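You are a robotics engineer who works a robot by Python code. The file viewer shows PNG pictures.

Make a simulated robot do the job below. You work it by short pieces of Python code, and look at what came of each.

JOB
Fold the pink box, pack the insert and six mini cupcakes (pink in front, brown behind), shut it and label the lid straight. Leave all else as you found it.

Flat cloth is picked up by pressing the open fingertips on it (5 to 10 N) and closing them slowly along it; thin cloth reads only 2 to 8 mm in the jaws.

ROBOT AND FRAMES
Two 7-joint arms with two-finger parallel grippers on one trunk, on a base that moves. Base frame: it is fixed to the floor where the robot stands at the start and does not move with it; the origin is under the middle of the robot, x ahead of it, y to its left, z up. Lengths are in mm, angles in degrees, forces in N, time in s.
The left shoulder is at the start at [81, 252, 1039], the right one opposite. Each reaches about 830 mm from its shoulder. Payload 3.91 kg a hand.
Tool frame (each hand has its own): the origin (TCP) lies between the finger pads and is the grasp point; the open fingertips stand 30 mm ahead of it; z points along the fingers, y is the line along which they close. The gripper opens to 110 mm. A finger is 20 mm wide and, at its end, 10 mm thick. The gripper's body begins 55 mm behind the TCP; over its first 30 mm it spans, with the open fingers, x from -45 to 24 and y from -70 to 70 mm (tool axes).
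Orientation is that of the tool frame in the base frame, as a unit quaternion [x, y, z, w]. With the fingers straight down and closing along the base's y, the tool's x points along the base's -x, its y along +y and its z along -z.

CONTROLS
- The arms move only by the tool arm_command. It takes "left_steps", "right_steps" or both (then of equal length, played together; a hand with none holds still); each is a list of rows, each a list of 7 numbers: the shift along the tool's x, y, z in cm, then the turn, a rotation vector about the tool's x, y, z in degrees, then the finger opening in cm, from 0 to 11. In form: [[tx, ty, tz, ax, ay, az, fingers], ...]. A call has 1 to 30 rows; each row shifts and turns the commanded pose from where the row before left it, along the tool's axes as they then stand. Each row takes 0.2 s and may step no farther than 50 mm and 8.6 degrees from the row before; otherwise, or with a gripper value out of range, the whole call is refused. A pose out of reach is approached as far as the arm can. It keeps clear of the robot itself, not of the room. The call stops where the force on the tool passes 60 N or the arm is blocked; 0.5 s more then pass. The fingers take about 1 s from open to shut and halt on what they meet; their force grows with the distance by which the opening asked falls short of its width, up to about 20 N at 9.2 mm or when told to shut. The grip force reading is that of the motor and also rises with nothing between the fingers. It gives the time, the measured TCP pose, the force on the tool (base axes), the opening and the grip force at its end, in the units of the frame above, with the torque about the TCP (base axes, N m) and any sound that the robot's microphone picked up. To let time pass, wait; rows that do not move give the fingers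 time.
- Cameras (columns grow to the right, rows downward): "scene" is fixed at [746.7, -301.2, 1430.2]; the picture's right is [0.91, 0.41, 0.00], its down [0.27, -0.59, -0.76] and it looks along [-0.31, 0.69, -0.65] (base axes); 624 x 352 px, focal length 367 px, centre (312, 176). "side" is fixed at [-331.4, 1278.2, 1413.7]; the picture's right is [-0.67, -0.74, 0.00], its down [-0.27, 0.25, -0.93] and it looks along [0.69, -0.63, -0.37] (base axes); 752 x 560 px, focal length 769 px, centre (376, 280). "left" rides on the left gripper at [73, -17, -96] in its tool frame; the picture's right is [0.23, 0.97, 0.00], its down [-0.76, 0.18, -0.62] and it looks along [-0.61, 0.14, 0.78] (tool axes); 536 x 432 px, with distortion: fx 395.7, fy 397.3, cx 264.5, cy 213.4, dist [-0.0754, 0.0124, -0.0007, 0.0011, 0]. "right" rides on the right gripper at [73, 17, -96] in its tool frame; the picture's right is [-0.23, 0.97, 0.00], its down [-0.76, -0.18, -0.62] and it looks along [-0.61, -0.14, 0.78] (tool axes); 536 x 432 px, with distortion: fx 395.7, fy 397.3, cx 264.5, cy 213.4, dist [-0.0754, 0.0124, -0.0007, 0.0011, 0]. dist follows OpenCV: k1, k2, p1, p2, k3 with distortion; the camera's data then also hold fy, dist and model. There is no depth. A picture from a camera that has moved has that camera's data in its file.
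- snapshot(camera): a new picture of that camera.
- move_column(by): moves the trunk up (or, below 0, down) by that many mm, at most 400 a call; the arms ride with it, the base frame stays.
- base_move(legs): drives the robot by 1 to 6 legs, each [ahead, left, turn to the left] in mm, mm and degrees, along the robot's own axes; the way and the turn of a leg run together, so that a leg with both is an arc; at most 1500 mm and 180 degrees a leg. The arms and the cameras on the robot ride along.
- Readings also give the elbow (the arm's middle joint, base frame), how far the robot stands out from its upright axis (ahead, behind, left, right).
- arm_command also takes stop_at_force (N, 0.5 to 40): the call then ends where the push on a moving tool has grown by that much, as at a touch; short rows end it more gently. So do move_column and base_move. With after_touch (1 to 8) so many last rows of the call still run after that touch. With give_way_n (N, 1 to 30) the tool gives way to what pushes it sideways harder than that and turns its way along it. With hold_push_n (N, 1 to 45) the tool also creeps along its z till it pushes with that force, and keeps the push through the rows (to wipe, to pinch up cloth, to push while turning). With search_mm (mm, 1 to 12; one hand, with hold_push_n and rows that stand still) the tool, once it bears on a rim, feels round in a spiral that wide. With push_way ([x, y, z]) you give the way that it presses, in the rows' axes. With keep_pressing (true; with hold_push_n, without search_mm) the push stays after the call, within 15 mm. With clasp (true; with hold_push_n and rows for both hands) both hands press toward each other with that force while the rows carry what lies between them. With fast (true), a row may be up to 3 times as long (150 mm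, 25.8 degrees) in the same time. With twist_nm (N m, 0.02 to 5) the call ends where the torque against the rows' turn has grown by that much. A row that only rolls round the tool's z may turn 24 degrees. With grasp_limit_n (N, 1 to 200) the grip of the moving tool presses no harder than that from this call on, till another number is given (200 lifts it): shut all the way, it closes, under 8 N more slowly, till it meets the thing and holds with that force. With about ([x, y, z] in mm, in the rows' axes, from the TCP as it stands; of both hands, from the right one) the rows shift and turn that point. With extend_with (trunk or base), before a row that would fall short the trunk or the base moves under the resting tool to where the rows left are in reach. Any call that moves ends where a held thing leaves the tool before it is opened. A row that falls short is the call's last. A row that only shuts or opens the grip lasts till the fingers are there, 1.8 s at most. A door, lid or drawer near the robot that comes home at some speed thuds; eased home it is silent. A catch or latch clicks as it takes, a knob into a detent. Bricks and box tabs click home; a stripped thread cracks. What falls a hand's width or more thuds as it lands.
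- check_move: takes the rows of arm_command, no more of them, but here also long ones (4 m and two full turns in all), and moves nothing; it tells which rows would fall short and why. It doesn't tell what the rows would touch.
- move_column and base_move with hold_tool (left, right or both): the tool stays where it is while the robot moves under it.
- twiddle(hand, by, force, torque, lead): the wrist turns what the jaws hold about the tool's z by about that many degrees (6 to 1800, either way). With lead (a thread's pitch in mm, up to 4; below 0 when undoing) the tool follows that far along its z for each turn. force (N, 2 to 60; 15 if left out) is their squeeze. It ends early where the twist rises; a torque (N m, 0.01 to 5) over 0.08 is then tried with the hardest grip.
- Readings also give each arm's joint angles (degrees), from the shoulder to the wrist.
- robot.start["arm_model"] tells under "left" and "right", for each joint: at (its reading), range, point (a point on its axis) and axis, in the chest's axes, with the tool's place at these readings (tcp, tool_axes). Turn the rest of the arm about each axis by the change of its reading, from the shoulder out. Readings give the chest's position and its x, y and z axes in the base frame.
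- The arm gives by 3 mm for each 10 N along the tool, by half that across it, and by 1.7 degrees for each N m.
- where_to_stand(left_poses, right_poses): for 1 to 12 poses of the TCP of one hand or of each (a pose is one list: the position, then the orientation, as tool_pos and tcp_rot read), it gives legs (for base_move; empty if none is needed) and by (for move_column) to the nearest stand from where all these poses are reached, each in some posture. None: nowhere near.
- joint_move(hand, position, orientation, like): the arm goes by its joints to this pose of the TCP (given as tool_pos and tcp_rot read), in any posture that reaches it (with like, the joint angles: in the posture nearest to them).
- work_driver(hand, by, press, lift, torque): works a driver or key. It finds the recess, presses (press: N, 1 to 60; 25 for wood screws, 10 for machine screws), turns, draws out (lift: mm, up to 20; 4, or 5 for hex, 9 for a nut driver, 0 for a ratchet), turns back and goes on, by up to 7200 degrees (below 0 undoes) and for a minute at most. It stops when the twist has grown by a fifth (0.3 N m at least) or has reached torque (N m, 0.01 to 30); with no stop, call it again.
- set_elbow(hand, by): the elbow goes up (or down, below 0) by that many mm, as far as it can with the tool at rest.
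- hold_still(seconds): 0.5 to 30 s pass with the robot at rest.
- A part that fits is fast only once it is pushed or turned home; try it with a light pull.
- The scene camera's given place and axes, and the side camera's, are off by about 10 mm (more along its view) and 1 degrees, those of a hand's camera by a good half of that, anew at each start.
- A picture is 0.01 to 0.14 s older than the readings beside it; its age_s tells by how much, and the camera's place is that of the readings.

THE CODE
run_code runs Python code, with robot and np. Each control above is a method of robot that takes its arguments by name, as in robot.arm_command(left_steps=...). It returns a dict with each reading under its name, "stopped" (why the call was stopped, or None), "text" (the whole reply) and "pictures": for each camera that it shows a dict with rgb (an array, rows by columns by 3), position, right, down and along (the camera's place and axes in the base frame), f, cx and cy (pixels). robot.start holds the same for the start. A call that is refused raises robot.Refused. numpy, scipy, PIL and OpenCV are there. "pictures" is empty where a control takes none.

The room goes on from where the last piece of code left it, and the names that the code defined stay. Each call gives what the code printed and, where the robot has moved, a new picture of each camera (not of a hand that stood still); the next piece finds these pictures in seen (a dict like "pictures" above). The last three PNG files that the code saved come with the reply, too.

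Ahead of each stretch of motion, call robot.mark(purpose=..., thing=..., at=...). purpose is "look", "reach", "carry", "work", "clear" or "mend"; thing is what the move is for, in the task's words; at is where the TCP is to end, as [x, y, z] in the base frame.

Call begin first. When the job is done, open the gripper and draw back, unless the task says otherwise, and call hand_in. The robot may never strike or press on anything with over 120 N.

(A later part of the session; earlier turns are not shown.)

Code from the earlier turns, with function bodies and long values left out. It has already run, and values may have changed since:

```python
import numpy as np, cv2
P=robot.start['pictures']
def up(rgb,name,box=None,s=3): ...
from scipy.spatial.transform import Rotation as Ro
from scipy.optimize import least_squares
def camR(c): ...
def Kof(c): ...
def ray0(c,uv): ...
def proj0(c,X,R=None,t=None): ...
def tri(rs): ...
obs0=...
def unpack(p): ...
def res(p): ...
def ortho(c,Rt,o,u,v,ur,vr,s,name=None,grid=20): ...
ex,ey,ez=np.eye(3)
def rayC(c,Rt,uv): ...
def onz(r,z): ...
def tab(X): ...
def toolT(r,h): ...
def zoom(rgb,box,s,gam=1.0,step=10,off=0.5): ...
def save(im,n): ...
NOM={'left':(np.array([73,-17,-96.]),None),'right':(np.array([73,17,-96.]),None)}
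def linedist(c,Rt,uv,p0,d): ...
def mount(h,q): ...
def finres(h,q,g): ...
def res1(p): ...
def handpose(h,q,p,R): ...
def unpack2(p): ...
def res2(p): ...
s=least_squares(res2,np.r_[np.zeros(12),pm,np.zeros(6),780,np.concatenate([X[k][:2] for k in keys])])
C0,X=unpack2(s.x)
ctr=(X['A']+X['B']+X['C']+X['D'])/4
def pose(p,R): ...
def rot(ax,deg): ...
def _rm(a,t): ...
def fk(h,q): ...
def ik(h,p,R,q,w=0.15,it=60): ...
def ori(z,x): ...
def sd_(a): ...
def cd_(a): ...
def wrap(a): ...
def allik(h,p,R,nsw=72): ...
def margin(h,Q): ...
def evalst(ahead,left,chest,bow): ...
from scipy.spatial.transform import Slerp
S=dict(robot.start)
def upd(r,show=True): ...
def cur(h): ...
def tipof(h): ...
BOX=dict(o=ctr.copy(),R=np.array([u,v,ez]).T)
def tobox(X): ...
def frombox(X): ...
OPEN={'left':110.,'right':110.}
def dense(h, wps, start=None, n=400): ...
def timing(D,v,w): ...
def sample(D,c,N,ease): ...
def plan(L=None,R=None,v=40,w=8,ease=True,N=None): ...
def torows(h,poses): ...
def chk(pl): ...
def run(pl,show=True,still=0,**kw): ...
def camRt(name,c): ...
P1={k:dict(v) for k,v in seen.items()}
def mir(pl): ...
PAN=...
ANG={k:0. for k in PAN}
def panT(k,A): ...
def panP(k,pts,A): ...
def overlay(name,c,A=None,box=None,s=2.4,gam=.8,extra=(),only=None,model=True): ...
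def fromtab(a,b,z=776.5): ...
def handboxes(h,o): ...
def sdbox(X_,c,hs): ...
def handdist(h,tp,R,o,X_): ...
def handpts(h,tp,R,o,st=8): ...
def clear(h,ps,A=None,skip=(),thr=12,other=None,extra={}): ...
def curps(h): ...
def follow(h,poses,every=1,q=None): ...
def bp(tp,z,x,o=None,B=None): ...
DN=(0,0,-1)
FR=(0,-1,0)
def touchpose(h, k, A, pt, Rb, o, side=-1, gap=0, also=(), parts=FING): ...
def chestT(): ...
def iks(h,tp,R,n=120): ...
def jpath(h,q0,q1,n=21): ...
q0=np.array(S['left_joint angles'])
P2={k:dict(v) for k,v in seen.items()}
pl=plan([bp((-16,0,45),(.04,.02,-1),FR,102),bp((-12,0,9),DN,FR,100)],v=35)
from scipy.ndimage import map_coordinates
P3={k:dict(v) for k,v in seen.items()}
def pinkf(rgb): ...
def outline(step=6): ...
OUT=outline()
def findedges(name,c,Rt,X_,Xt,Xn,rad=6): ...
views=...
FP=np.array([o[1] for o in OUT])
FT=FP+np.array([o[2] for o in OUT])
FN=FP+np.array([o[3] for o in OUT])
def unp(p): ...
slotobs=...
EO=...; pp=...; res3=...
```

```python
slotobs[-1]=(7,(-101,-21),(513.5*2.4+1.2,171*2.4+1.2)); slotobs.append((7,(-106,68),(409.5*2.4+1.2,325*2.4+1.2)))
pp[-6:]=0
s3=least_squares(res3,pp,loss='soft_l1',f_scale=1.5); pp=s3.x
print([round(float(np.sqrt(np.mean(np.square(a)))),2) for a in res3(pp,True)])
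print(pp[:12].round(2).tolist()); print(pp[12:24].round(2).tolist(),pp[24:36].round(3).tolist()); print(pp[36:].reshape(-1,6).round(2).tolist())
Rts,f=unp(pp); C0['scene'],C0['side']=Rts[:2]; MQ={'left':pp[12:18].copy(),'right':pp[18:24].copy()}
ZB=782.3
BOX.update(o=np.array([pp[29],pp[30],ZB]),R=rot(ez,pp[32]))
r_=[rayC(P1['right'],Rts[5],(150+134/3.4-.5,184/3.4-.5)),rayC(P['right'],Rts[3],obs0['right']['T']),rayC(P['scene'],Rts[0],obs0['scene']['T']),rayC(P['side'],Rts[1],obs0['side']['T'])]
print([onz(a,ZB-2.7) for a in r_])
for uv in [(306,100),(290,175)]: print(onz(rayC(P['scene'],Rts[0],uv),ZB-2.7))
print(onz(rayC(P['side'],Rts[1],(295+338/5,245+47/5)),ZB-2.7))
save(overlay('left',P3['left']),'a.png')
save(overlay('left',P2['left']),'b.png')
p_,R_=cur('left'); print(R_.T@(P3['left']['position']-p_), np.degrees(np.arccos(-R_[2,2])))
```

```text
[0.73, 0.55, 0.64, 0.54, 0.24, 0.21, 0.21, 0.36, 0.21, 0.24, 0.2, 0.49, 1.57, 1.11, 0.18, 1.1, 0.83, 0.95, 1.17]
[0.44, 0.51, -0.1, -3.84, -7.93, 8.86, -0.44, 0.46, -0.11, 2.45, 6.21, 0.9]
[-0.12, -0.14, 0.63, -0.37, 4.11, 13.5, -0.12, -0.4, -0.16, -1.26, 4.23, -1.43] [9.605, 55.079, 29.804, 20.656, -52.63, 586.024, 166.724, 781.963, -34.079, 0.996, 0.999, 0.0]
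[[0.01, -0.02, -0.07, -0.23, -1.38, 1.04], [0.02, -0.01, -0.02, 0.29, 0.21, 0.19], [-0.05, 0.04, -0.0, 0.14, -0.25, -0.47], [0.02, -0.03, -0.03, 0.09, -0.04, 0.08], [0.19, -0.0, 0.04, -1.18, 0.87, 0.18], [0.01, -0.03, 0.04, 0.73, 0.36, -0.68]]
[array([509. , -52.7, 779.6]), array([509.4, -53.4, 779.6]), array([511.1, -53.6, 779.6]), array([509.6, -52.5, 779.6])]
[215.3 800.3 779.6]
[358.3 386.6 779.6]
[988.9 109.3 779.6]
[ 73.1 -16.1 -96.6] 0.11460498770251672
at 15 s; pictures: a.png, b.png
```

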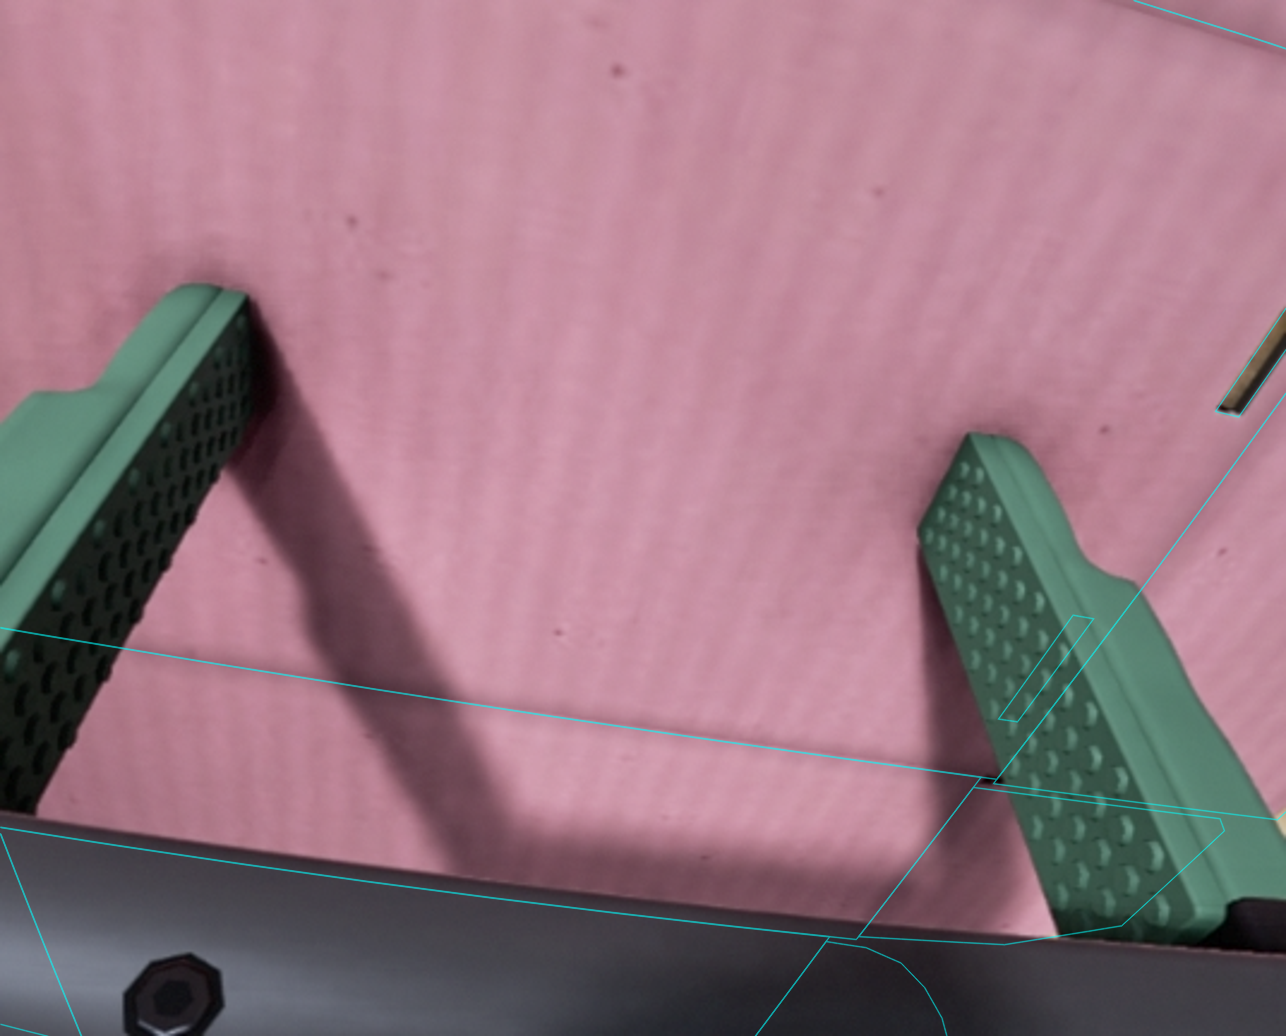

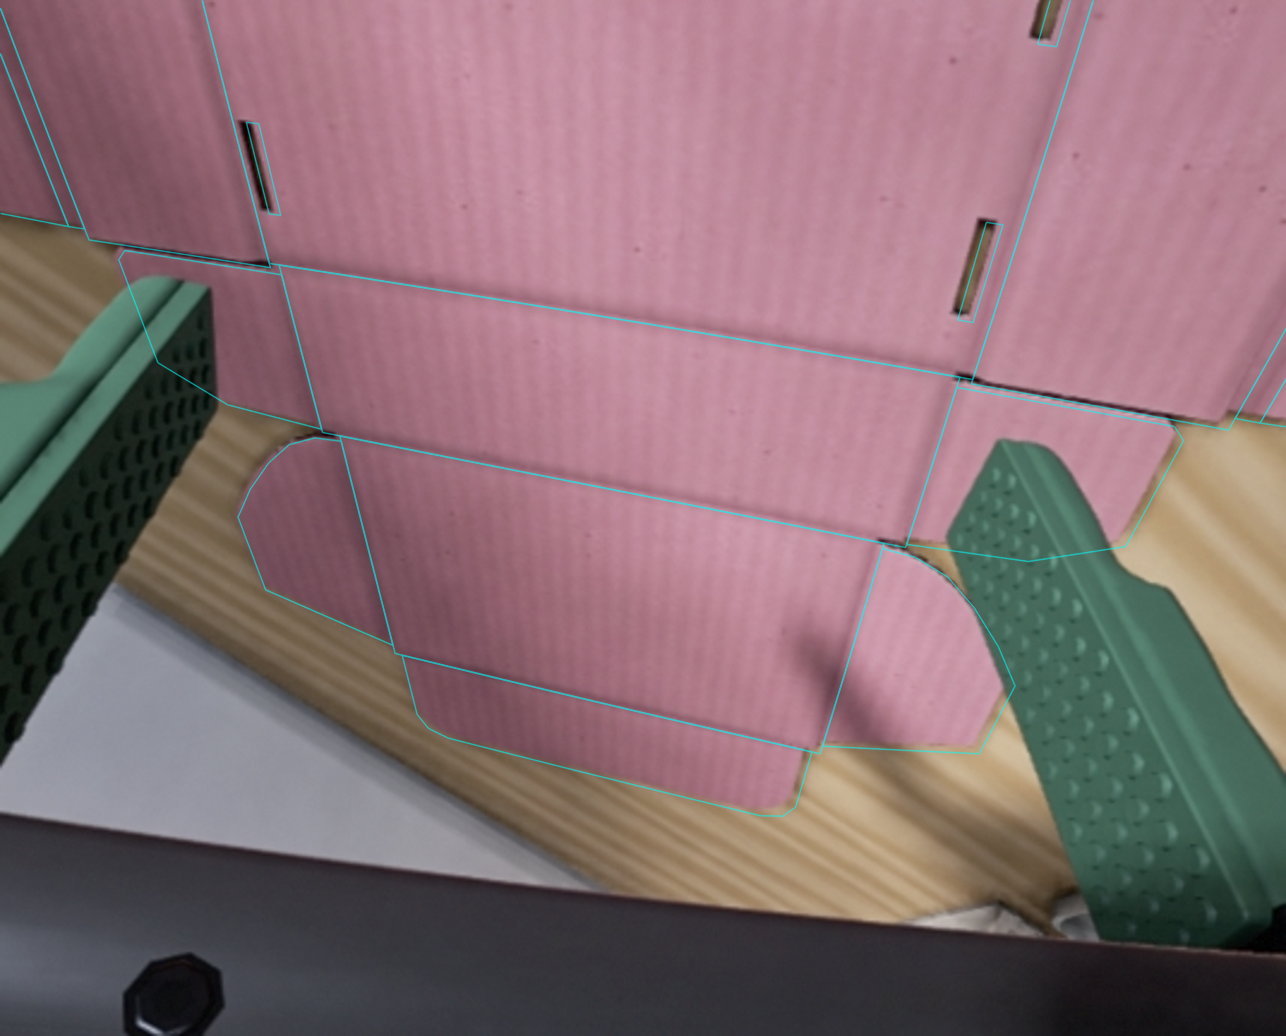

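```python
T0=np.array([509.5,-53,0.]); ta=np.array([cd_(18.8),sd_(18.8),0]); tb=np.cross(ez,ta); ZT=ZB-2.7
def fromtab(a,b,z=ZT): return T0+a*ta+b*tb+z*ez
TABLE=[fromtab(0,1000),fromtab(0,0),fromtab(505,0),fromtab(505,1000)]
TABP=np.array([fromtab(a,b,z) for a in range(0,500,10) for b in range(0,600,10) for z in((ZT,) if a and b else(ZT,ZT-10,ZT-20,ZT-30))])
BF=dict(o=fromtab(75,113,ZB),R=np.array([-tb,ta,ez]).T)
def dragto(h,B,n=14,v=12,w=4,keep=True):
    tp=tipof(h); R=cur(h)[1]; Q=B['R']@BOX['R'].T; t1=B['o']+Q@(tp-BOX['o']); t1[2]=tp[2]
    pl=plan(**{'L' if h=='left' else 'R':[(t1,Q@R,None)]},v=v,w=w)
    pl[h]=[(tp,R,OPEN[h])]*4+pl[h]
    r=run(pl,hold_push_n=n,keep_pressing=keep); return r
robot.mark(purpose='work',thing='slide the pink box blank to the table corner',at=list(map(float,BF['o']+BF['R']@[-14,0,30])))
r=dragto('left',BF)
BOX.update(BF)
c=robot.snapshot(camera='scene')['pictures']['scene']
save(overlay('scene',c,box=(200,140,520,352),s=4,extra=[TABLE]),'a.png')
```

```text
t 18.8 stopped: None
  left tip [541.2  93.6 782.2] box [  3.9 -85.7  -0.1] F [1.9, 4.4, 14.3] M [0.33, -0.03, 0.04] w 100.5 0.4 q [98, 15, -92, 90, 73, -83, 78]
  right tip [416.6 -70.4 775. ] box [  -7.4 -291.3   -7.3] F [-0.5, 0.2, 0.4] M [0.0, 0.01, -0.02] w 0.0 15.5 q [7, 54, -38, 131, -141, 12, -15]
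  > left joints allow a turn about the tool's z of: [250.0, -120.0]
at 19 s; pictures: scene, left, side, a.png
```

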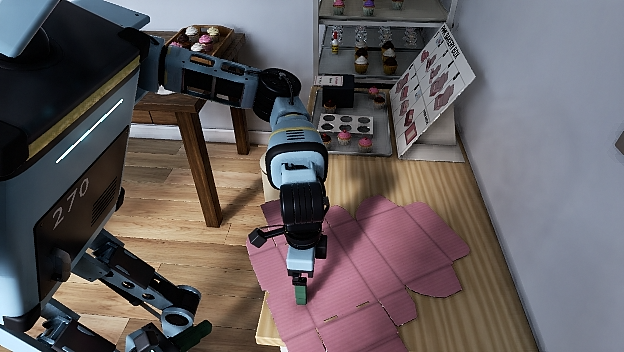

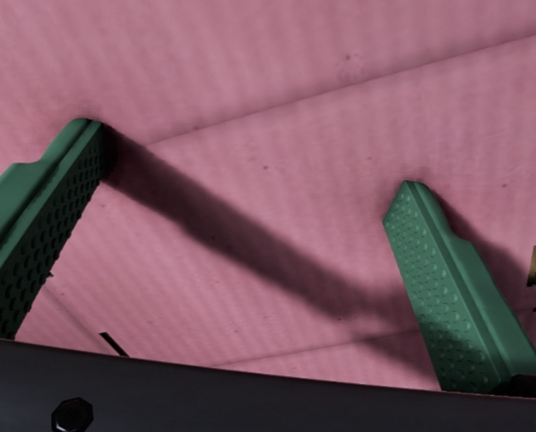

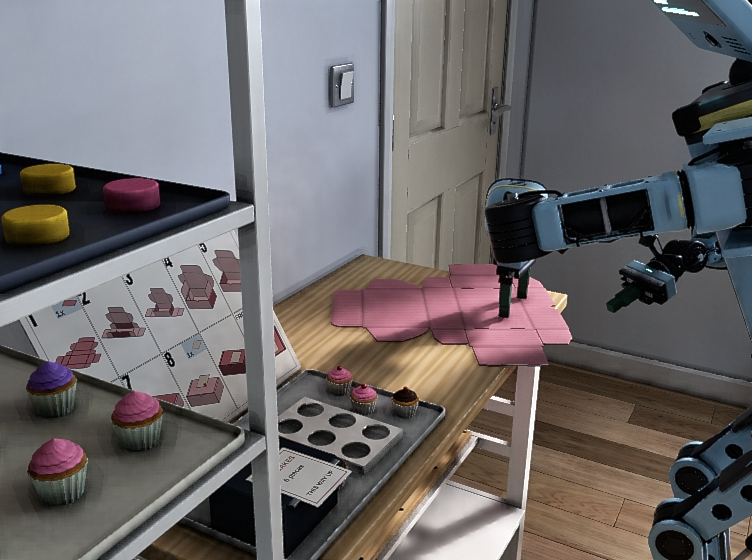

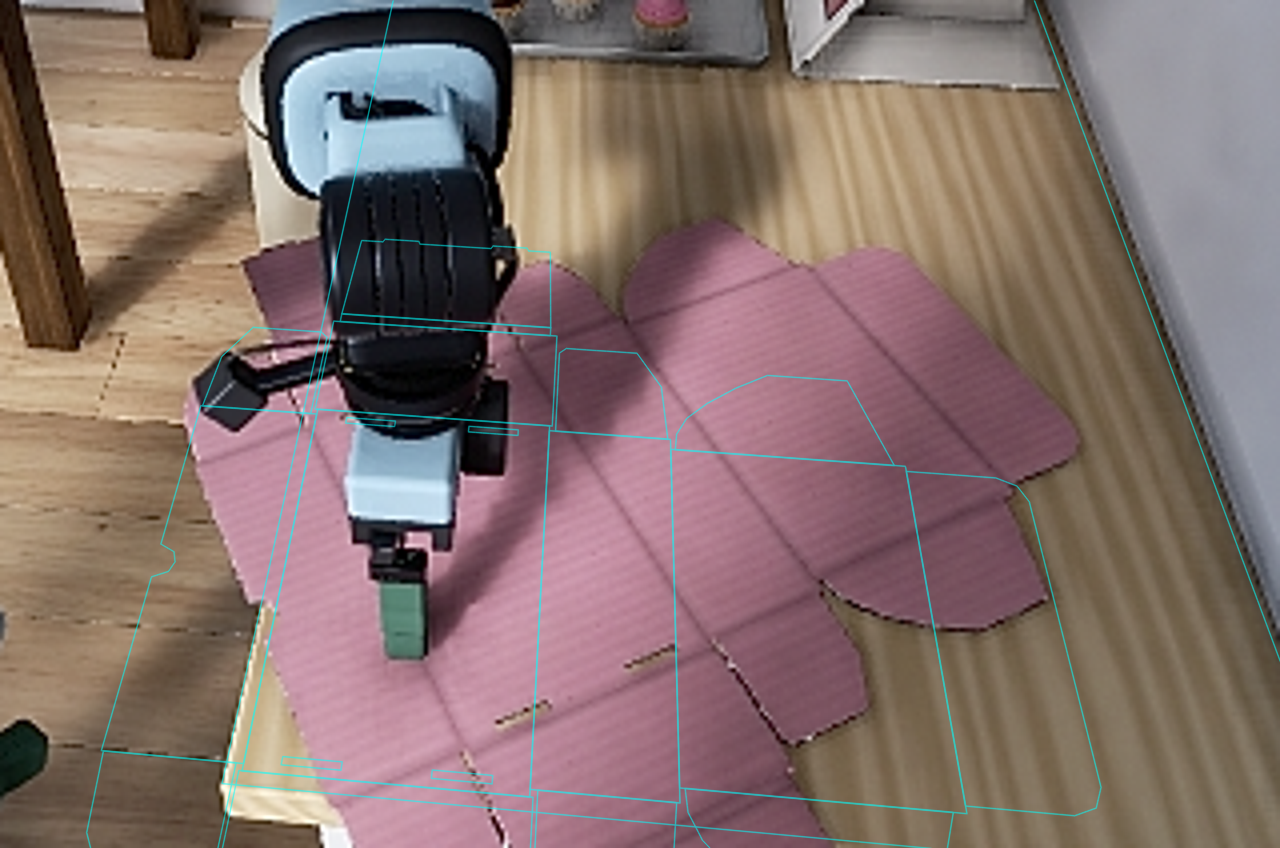

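```python
def setbox(x,y,yaw,z=None): BOX.update(o=np.array([x,y,ZB if z is None else z]),R=rot(ez,yaw))
def boxpar(): return np.array([BOX['o'][0],BOX['o'][1],np.degrees(np.arctan2(BOX['R'][1,0],BOX['R'][0,0]))])
def fitpts(obs,free=(),pose=True,A=None,prior=None,apply=True):
    # obs: (camera name, picture, panel, flat point, pixel)
    A=dict(ANG if A is None else A); b0=boxpar()
    def un(p):
        B=dict(A); B.update({k:p[3+i] for i,k in enumerate(free)}); return B
    def rs(p):
        B=un(p); R=rot(ez,p[2]); o=np.array([p[0],p[1],BOX['o'][2]])
        r=[proj0(c,o+R@panP(k,[fp],B)[0],*camRt(n,c))[0]-uv for n,c,k,fp,uv in obs]
        return np.r_[np.concatenate(r),(p[:3]-b0)*(.01 if pose else 30),(p[3:]-[A[k] for k in free])*.005]
    s_=least_squares(rs,np.r_[b0,[A[k] for k in free]]); p=s_.x
    print('box',p[:3],'tab',tab(np.r_[p[:2],0])[:2],'yaw/table %.1f'%(p[2]+90-18.8),{k:round(p[3+i],1) for i,k in enumerate(free)},'res',s_.fun[:2*len(obs)].round(1))
    if apply: setbox(*p[:3]); ANG.update(un(p))
def fitedges(pics,free=(),pose=True,only=None,rads=(6,4,3),apply=True):
    O=[o for o in OUT if only is None or o[0] in only]; ks=np.array([o[0] for o in O]); F0=np.array([o[1] for o in O]); Ft=F0+[o[2] for o in O]; Fn=F0+[o[3] for o in O]
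    b0=boxpar(); p=np.r_[b0,[ANG[k] for k in free]]; p0=p.copy()
    def W(p,F):
        B=dict(ANG); B.update({k:p[3+i] for i,k in enumerate(free)}); X_=np.zeros((len(F),3))
        for k in set(ks): X_[ks==k]=panP(k,F[ks==k],B)
        return X_@rot(ez,p[2]).T+[p[0],p[1],BOX['o'][2]]
    Rts=[camRt(n,c) for n,c in pics]
    for rad in rads:
        EO=[findedges(n,c,Rt,W(p,F0),W(p,Ft),W(p,Fn),rad) for (n,c),Rt in zip(pics,Rts)]
        def rs(p):
            X_=W(p,F0); r=[(p[:3]-b0)*(.01 if pose else 30),(p[3:]-p0[3:])*.02]
            for (n,c),Rt,E in zip(pics,Rts,EO):
                if E: r.append(((proj0(c,X_[[e[0] for e in E]],*Rt)-np.array([e[1] for e in E]))*np.array([e[2] for e in E])).sum(1)*(1 if 'dist' not in c else .5))
            return np.concatenate(r)
        s_=least_squares(rs,p,loss='cauchy',f_scale=.7); p=s_.x
    print('box',p[:3],'tab',tab(np.r_[p[:2],0])[:2],'yaw/table %.1f'%(p[2]+90-18.8),{k:round(p[3+i],1) for i,k in enumerate(free)},[len(E) for E in EO],'med res %.2f'%np.median(np.abs(s_.fun)))
    if apply: setbox(*p[:3]); ANG.update({k:p[3+i] for i,k in enumerate(free)})
c=seen['scene']
fitpts([('scene',c,'base',(106,68),(200+714/4,140+641/4)),('scene',c,'base',(106,-68),(200+462/4,140+751/4)),('scene',c,'lid',(-98,136),(200+626/4,140+320/4)),('scene',c,'lid',(98,136),(200+822/4,140+581/4))])
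fitedges([('scene',seen['scene']),('side',seen['side'])])
print(tobox(tipof('left')),tobox(tipof('right')))
for k,fp in (('inR',(248,-61)),('inR',(248,61)),('inR',(183,-64)),('feR',(167,-116)),('feR',(167,-74)),('front',(-104,-134)),('front',(0,-134)),('flR',(156,192))): print(k,fp,tab(frombox(panP(k,[fp],ANG))[0]))
save(overlay('side',seen['side'],box=(300,230,600,390),s=4,extra=[TABLE]),'a.png')
```

```text
box [571.5 126.9 -41.4] tab [116.6 150.3] yaw/table 29.8 {} res [-0.2  0.1  0.6 -0.2  0.6  1.  -1.  -0.5]
box [571.2 126.4 -41.4] tab [116.2 150. ] yaw/table 29.8 {} [174, 241] med res 0.25
[ -0.7 -44.5  -0.1] [  14.4 -249.9   -7.3]
inR (248, -61) [186.4 -95.6 782.3]
inR (248, 61) [292.3 -35.  782.3]
inR (183, -64) [151.5 -40.6 782.3]
feR (167, -116) [ 98.4 -52.6 782.3]
feR (167, -74) [134.9 -31.7 782.3]
front (-104, -134) [-51.7 173.7 782.3]
front (0, -134) [ -0.1  83.5 782.3]
flR (156, 192) [360.3 109.9 782.3]
at 19 s; pictures: a.png
```

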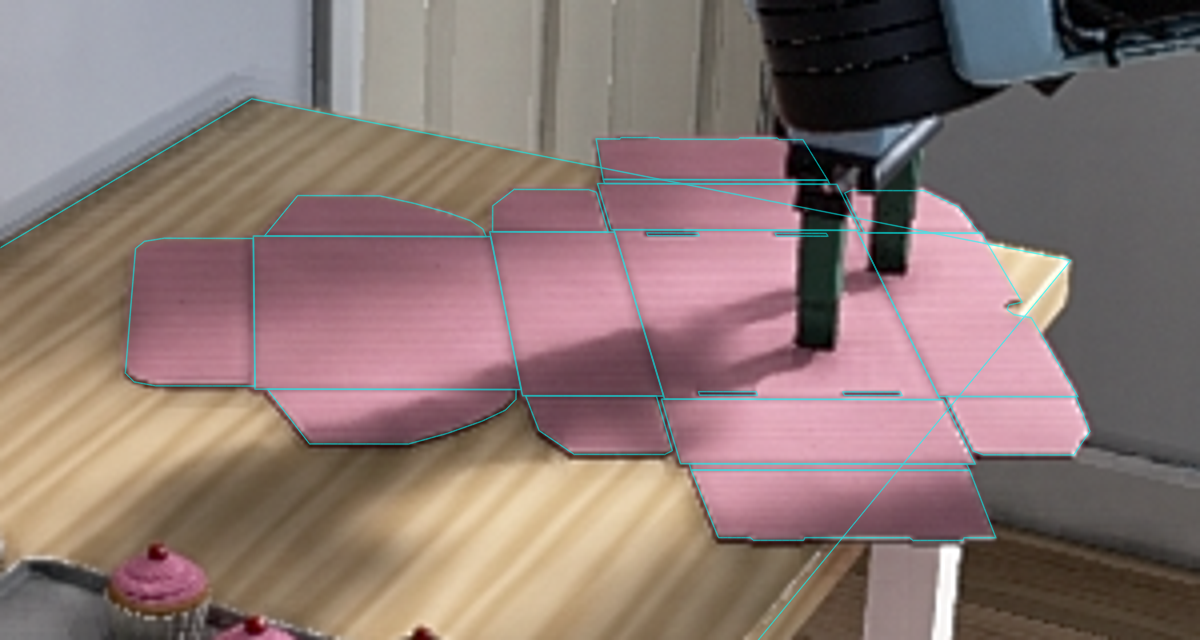

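```python
def onpanel(k,fp,Rl,A=None,o=None,B=None,w=-1.3):
    B=B or BOX; Rp,t=panT(k,ANG if A is None else A)
    return (B['o']+B['R']@(Rp@np.array([fp[0],fp[1],w])+t),B['R']@Rp@Rl,o)
GE=ori((-.35,.94,0),(-1,0,0)); gp=(140,-92)
g=onpanel('feR',gp,GE,o=24); pre=(g[0]-52*g[1][:,2],g[1],28)
mid=(fromtab(-15,-72,ZB),BOX['R']@ori((-.4,.9,-.15),(-.7,-.1,.7)),20)
pl=plan(None,[mid,pre,g],v=30,w=8); print(len(pl['right']))
q=follow('right',pl['right'],3)
for i,b in enumerate(pl['right']): print(i,clear('right',b,other=curps('left')))
chk(pl)
Bsave=dict(BOX); BOX.update(BF); holdL=bp((-52,0,0),DN,FR,40)
seq=[dict(ANG,front=a) for a in range(0,121,15)]+[dict(ANG,front=90,feR=a) for a in range(0,121,15)]
ps=[onpanel('feR',gp,GE,A,4.5) for A in seq]
follow('right',ps,2,q)
for A,b in zip(seq,ps): print(A['front'],A['feR'],clear('right',b,A,skip=('feR',),other=holdL))
BOX.update(Bsave)
```

```text
15
   0 L326 m14 jump4 [   9.   57.  -41.  130. -146.    8.  -12.] [ 281. -555.  953.]
   3 L365 m22 jump7 [  20.   66.  -50.  122. -141.  -12.  -30.] [ 326. -569.  992.]
   6 L408 m31 jump9 [  45.   68.  -76.  112. -133.  -28.  -52.] [ 377. -556. 1009.]
   9 L437 m33 jump7 [  51.   64.  -80.  105. -131.  -32.  -74.] [ 396. -535.  993.]
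   12 L469 m34 jump4 [  57.   56.  -82.   97. -130.  -34.  -91.] [ 419. -501.  971.]
   14 L479 m37 jump2 [  60.   50.  -82.   94. -127.  -31.  -94.] [ 433. -473.  956.]
0 []
1 []
2 []
3 []
4 []
5 []
6 []
7 []
8 []
9 []
10 []
11 []
12 []
13 []
14 ['tip+/feR 12', 'tip-/table 11']
check: every row is in reach
   0 L386 m17 jump62 [  36.   50.  -81.  117.  -85.  -59. -155.] [ 349. -500.  917.]
   2 L292 m6 jump26 [  71.   56. -107.  137.  -34.  -65. -166.] [ 447. -493.  995.]
   4 L285 m5 jump28 [ 106.   53. -119.  138.   21.  -54. -167.] [ 512. -463. 1098.]
   6 L372 m2 jump146 [ 138.   34. -145.  120.  -84.   25.  -20.] [ 546. -366. 1233.]
   8 L491 m33 jump18 [ 112.   36. -114.   91.  -55.   68.  -45.] [ 555. -369. 1118.]
   9 L372 m24 jump41 [ 115.   48. -114.  120.  -96.   49.  -20.] [ 533. -433. 1132.]
   10 L400 m30 jump22 [ 114.   46. -113.  114.  -86.   53.  -43.] [ 539. -419. 1130.]
   12 L451 m40 jump16 [ 111.   38. -107.  102.  -77.   65.  -78.] [ 553. -376. 1118.]
   14 L488 m39 jump14 [ 112.   28. -108.   92.  -73.   75. -107.] [ 564. -318. 1119.]
   16 L505 m34 jump12 [ 114.   18. -111.   87.  -74.   81. -131.] [ 565. -263. 1128.]
   17 L505 m30 jump10 [ 114.   15. -111.   87.  -77.   84. -142.] [ 563. -243. 1129.]
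0 0.0 []
15 0.0 []
30 0.0 []
45 0.0 []
60 0.0 []
75 0.0 []
90 0.0 []
105 0.0 []
120 0.0 []
90 0 []
90 15 []
90 30 []
90 45 []
90 60 []
90 75 ['body/other 31']
90 90 ['body/other 17']
90 105 ['body/other -8']
90 120 ['fin+/other 35', 'wrist/other -26']
at 19 s; pictures: scene, side
```

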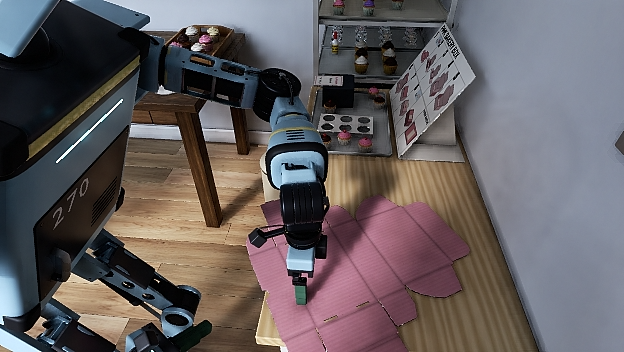

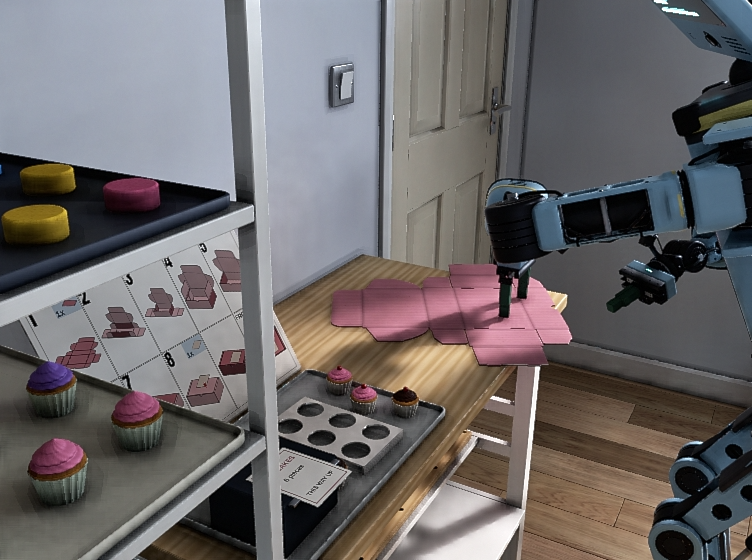

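```python
def chkseq(h,ps):
    try: r=robot.check_move(**{h+'_steps':torows(h,ps)}); return r['text'][:330]
    except robot.Refused as e: return 'refused '+str(e)
def dp(h,poses,q=None,n=72):
    q=np.array(S[h+'_joint angles']) if q is None else q; prev=q[None]; cost=np.zeros(1); back=[]; Qs=[]
    for tp,R,o in poses:
        Q,E,L=iks(h,tp,R,n)
        if not len(Q): return None
        D=((Q[:,None]-prev[None])**2).sum(2)/20+cost[None]; back.append(D.argmin(1)); cost=D.min(1)+np.maximum(0,30-margin(h,Q))**2/10; prev=Q; Qs.append(Q)
    j=cost.argmin(); out=[]
    for Q,b in zip(Qs[::-1],back[::-1]): out.append(Q[j]); j=b[j]
    return np.array(out[::-1])
for gam in (20,35,50):
  for cs in (-1,1):
    GE=ori((-sd_(gam),cd_(gam),0),(cs,0,0))
    g=onpanel('feR',gp,GE,o=24); pre=(g[0]-52*g[1][:,2],g[1],28)
    seq=[dict(ANG,front=a) for a in range(0,121,12)]+[dict(ANG,front=90,feR=a) for a in range(0,121,30)]
    ps=[pre,g]+[onpanel('feR',gp,GE,A,4.5,B=BF) for A in seq]
    print(gam,cs,chkseq('right',ps))
    D=dense('right',ps,n=60); Q=dp('right',list(zip(D[0],D[1].as_matrix(),D[2])))
    if Q is not None: print('   dp min margin %.0f max jump %.0f'%(margin('right',Q).min(),np.abs(np.diff(Q,axis=0)).max()),Q[[8,20,30,40,59]].round(0).tolist())
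```

```text
20 -1 right hand would fall short: row 11, 12, 13, 14, 15, 16, 17, 18 (row 11: joint 3, 7 at its end (1 is at the shoulder); short by 13.0 mm and 13.0 degrees; the last pose is in reach with the trunk moved by -100.0 mm; with extend_with the robot looks for a place from which the rows are in reach)
   dp min margin 0 max jump 153 [[50.0, 63.0, -80.0, 114.0, -105.0, -23.0, -88.0], [68.0, 47.0, -120.0, 117.0, -75.0, -80.0, -150.0], [128.0, 43.0, -139.0, 135.0, 30.0, -42.0, -155.0], [105.0, 46.0, -101.0, 109.0, -82.0, 63.0, -31.0], [110.0, 16.0, -106.0, 88.0, -81.0, 88.0, -141.0]]
20 1 right hand would fall short: row 18 (row 18: the arm would meet the other arm; short by 3.0 mm and 3.0 degrees; the last pose is in reach with the trunk moved by -100.0 mm; with extend_with the robot looks for a place from which the rows are in reach)
   dp min margin 4 max jump 20 [[9.0, 31.0, -11.0, 109.0, -69.0, 39.0, -36.0], [-10.0, 6.0, -9.0, 117.0, -54.0, 16.0, -37.0], [40.0, 41.0, -38.0, 136.0, 37.0, -83.0, -37.0], [83.0, 45.0, -73.0, 108.0, 88.0, -80.0, -30.0], [110.0, 16.0, -106.0, 88.0, 99.0, -88.0, -141.0]]
35 -1 every row is in reach
   dp min margin 9 max jump 29 [[74.0, 61.0, -103.0, 104.0, -126.0, -33.0, -57.0], [27.0, 55.0, -63.0, 114.0, -109.0, -33.0, -130.0], [26.0, 36.0, -19.0, 131.0, -128.0, 74.0, -58.0], [70.0, 49.0, -60.0, 108.0, -86.0, 73.0, -41.0], [113.0, 5.0, -117.0, 70.0, -65.0, 94.0, -151.0]]
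35 1 every row is in reach
   dp min margin 9 max jump 23 [[23.0, 40.0, -21.0, 100.0, -59.0, 45.0, -36.0], [-4.0, 26.0, -16.0, 115.0, -36.0, 17.0, -42.0], [43.0, 55.0, -44.0, 131.0, 56.0, -56.0, -42.0], [69.0, 49.0, -60.0, 108.0, 93.0, -73.0, -41.0], [113.0, 5.0, -117.0, 70.0, 115.0, -94.0, -151.0]]
50 -1 every row is in reach
   dp min margin 7 max jump 15 [[89.0, 55.0, -121.0, 93.0, -134.0, -46.0, -40.0], [64.0, 60.0, -101.0, 107.0, -122.0, -41.0, -105.0], [43.0, 62.0, -49.0, 124.0, -101.0, 34.0, -67.0], [78.0, 56.0, -77.0, 104.0, -63.0, 55.0, -59.0], [111.0, -8.0, -132.0, 47.0, -48.0, 106.0, -165.0]]
50 1 every row is in reach
   dp min margin 10 max jump 26 [[31.0, 30.0, -12.0, 89.0, -72.0, 68.0, -29.0], [-0.0, 5.0, 7.0, 110.0, -79.0, 57.0, -6.0], [23.0, 36.0, -13.0, 123.0, -107.0, 68.0, 106.0], [59.0, 52.0, -52.0, 106.0, -76.0, 64.0, 126.0], [112.0, -10.0, -137.0, 47.0, -44.0, 104.0, 14.0]]
at 19 s; pictures: scene, side
```

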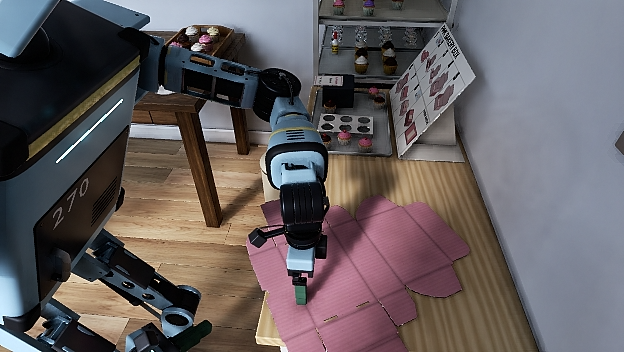

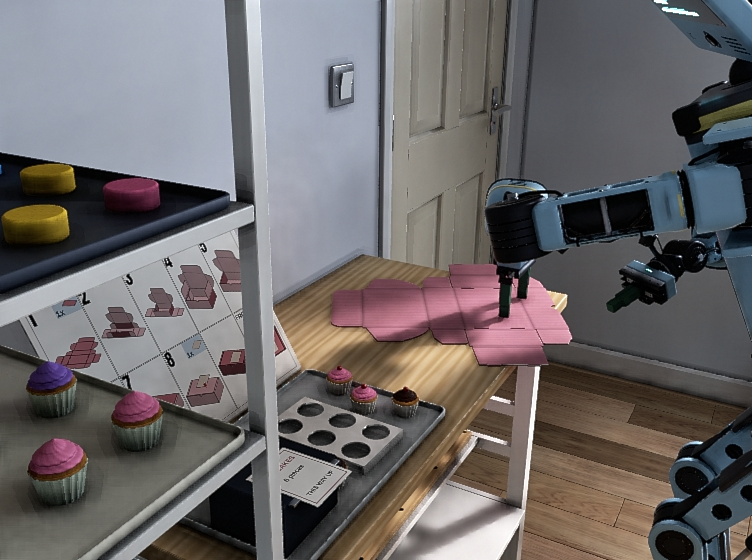

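```python
def mk(purpose,thing,ps): robot.mark(purpose=purpose,thing=thing,at=[float(a) for a in ps[0]-30*ps[1][:,2]])
def gear(gam): return ori((-sd_(gam),cd_(gam),0),(-1,0,0))
gp=(137,-92); GE=gear(44)
g=onpanel('feR',gp,GE,o=22); pre=(g[0]-55*g[1][:,2],g[1],26)
mid=(fromtab(-5,-75,ZB),BOX['R']@ori((-.6,.8,-.15),(-.6,-.3,.7)),18)
pl=plan(None,[mid,pre,g],v=30,w=8)
print([clear('right',b,other=curps('left')) for b in pl['right']]); chk(pl)
mk('reach','front ear of the pink box',g)
r=run(pl)
```

```text
[[], [], [], [], [], [], [], [], [], [], [], [], [], ['tip+/feR 11'], ['tip+/feR 11']]
check: every row is in reach
t 22.3 stopped: None
  left tip [541.   93.2 782.2] box [ -0.6 -44.9  -0.1] F [3.6, 4.7, 13.3] M [0.28, -0.01, -0.04] w 100.5 0.2 q [98, 15, -93, 90, 72, -83, 78]
  right tip [612.6 -32.  779.8] box [135.9 -91.4  -2.5] F [0.2, -0.7, -0.8] M [0.03, 0.0, 0.0] w 22.4 0.1 q [85, 44, -113, 77, -145, -53, -65]
  > right joints allow a turn about the tool's z of: [250.0, -110.0]
at 22 s; pictures: scene, right, side
```

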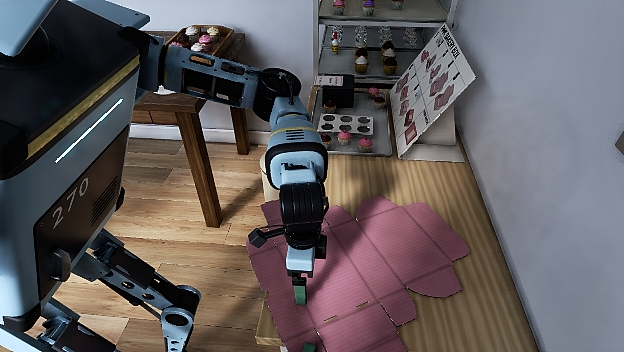

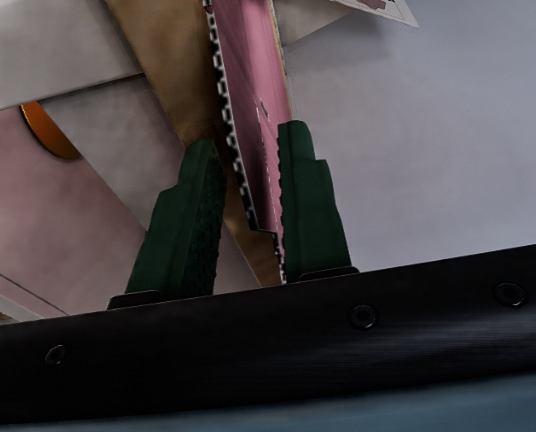

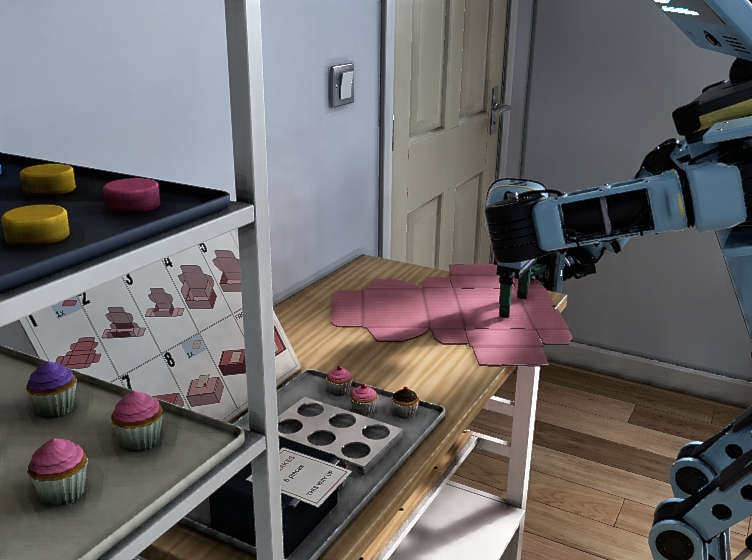

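```python
def grip(h,o,n=1,**kw):
    OPEN[h]=float(o); return upd(robot.arm_command(**{h+'_steps':[[0,0,0,0,0,0,o/10]]*n},**kw))
g=onpanel('feR',gp,GE,o=0)
r=run(plan(None,[g],N=2,ease=False),show=False,still=2); print(S['right_gripper_width'],S['right_gripper_force'],S['right_wrist_force'])
gF=onpanel('feR',gp,GE,o=0,B=BF); mk('mend','square the pink box blank at the table corner',gF)
tl=tipof('left')
r=run(plan([(tl+[0,0,14],None,90)],N=2,ease=False),show=False)
hl=bp((-62,0,8),(sd_(18),0,-cd_(18)),FR,0,BF)
gm=((g[0]+gF[0])/2-5*tb,Slerp([0,1],Ro.from_matrix([g[1],gF[1]]))(.5).as_matrix(),0)
pl=plan([hl],[gm,gF],v=14,w=4); print(len(pl['left'])); chk(pl)
r=run(pl)
BOX.update(BF)
```

```text
2.4 20.3 [-1.5, 2.3, 2.3]
11
check: every row is in reach
t 26.7 stopped: None
  left tip [524.1 137.2 790.5] box [-42.4 -23.1   8.2] F [-0.9, 0.3, -0.4] M [-0.03, -0.01, -0.03] w 0.0 15.1 q [92, 33, -86, 102, 75, -69, 69]
  right tip [500.2 -79.9 780.6] box [  83.3 -201.7   -1.7] F [1.2, 0.1, 2.1] M [0.12, -0.02, -0.09] w 2.4 20.1 q [50, 59, -91, 113, -105, -42, -128]
  > left joints allow a turn about the tool's z of: [240.0, -140.0]
  > right joints allow a turn about the tool's z of: [300.0, -90.0]
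at 27 s; pictures: scene, right, left, side
```

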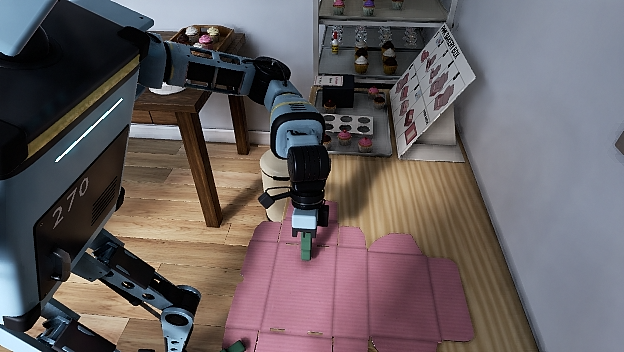

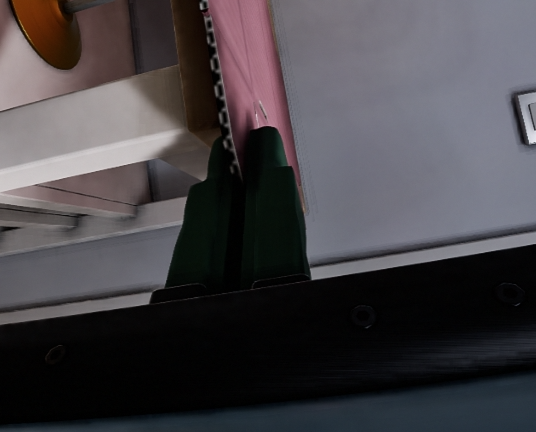

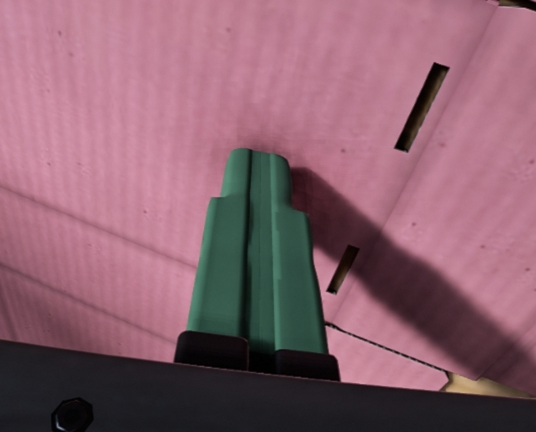

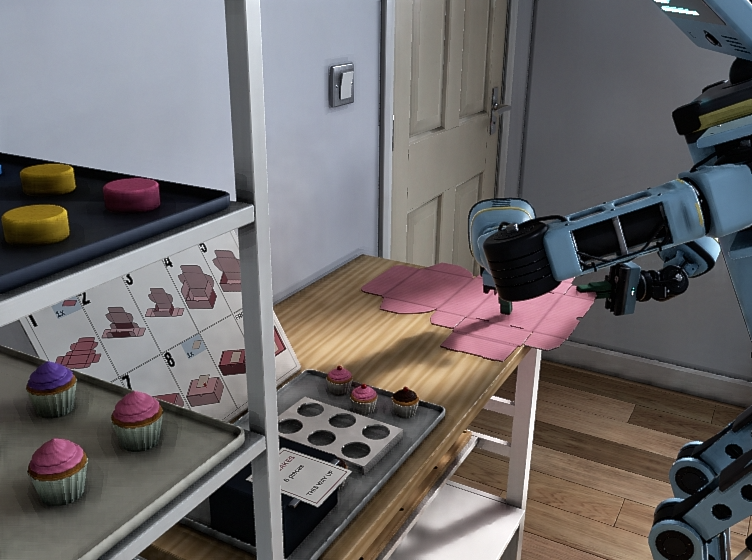

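```python
def press(h,n=16,way=(0,0,-1),rows=4,keep=True):
    w_=(cur(h)[1].T@np.array(way,float)).tolist()
    return upd(robot.arm_command(**{h+'_steps':[[0,0,0,0,0,0,OPEN[h]/10]]*rows},hold_push_n=n,push_way=w_,keep_pressing=keep))
robot.mark(purpose='work',thing='hold the pink box floor down',at=[float(a) for a in cur('left')[0]-[0,0,6]])
r=press('left',16,rows=6)
def snap(n): return robot.snapshot(camera=n)['pictures'][n]
cs_,cd2,cl=snap('scene'),snap('side'),snap('left')
fitedges([('scene',cs_),('side',cd2)],rads=(8,4,3))
print(tobox(tipof('right')),tobox(tipof('left')))
save(overlay('scene',cs_,box=(200,180,500,352),s=4,extra=[TABLE]),'a.png')
save(overlay('left',cl),'b.png')
save(overlay('right',snap('right'),box=(120,0,400,280),s=4),'c.png')
```

```text
t 28.1 stopped: None
  left tip [524.8 135.9 784.4] box [-60.8   0.4   2.1] F [-3.9, 1.4, 16.4] M [0.05, 0.05, 0.02] w 0.0 15.5 q [91, 33, -86, 102, 74, -68, 68]
  right tip [500.1 -79.9 780.7] box [135.5 -92.6  -1.6] F [3.5, 0.3, 2.6] M [0.09, -0.03, -0.06] w 2.4 19.5 q [50, 58, -91, 113, -105, -43, -127]
  > left joints allow a turn about the tool's z of: [240.0, -110.0]
box [542.7  79.5 -71.2] tab [ 74.1 114.8] yaw/table 0.0 {} [154, 196] med res 0.24
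[137.2 -91.8  -1.6] [-59.1   1.3   2.1]
at 28 s; pictures: scene, left, side, a.png, b.png, c.png
```

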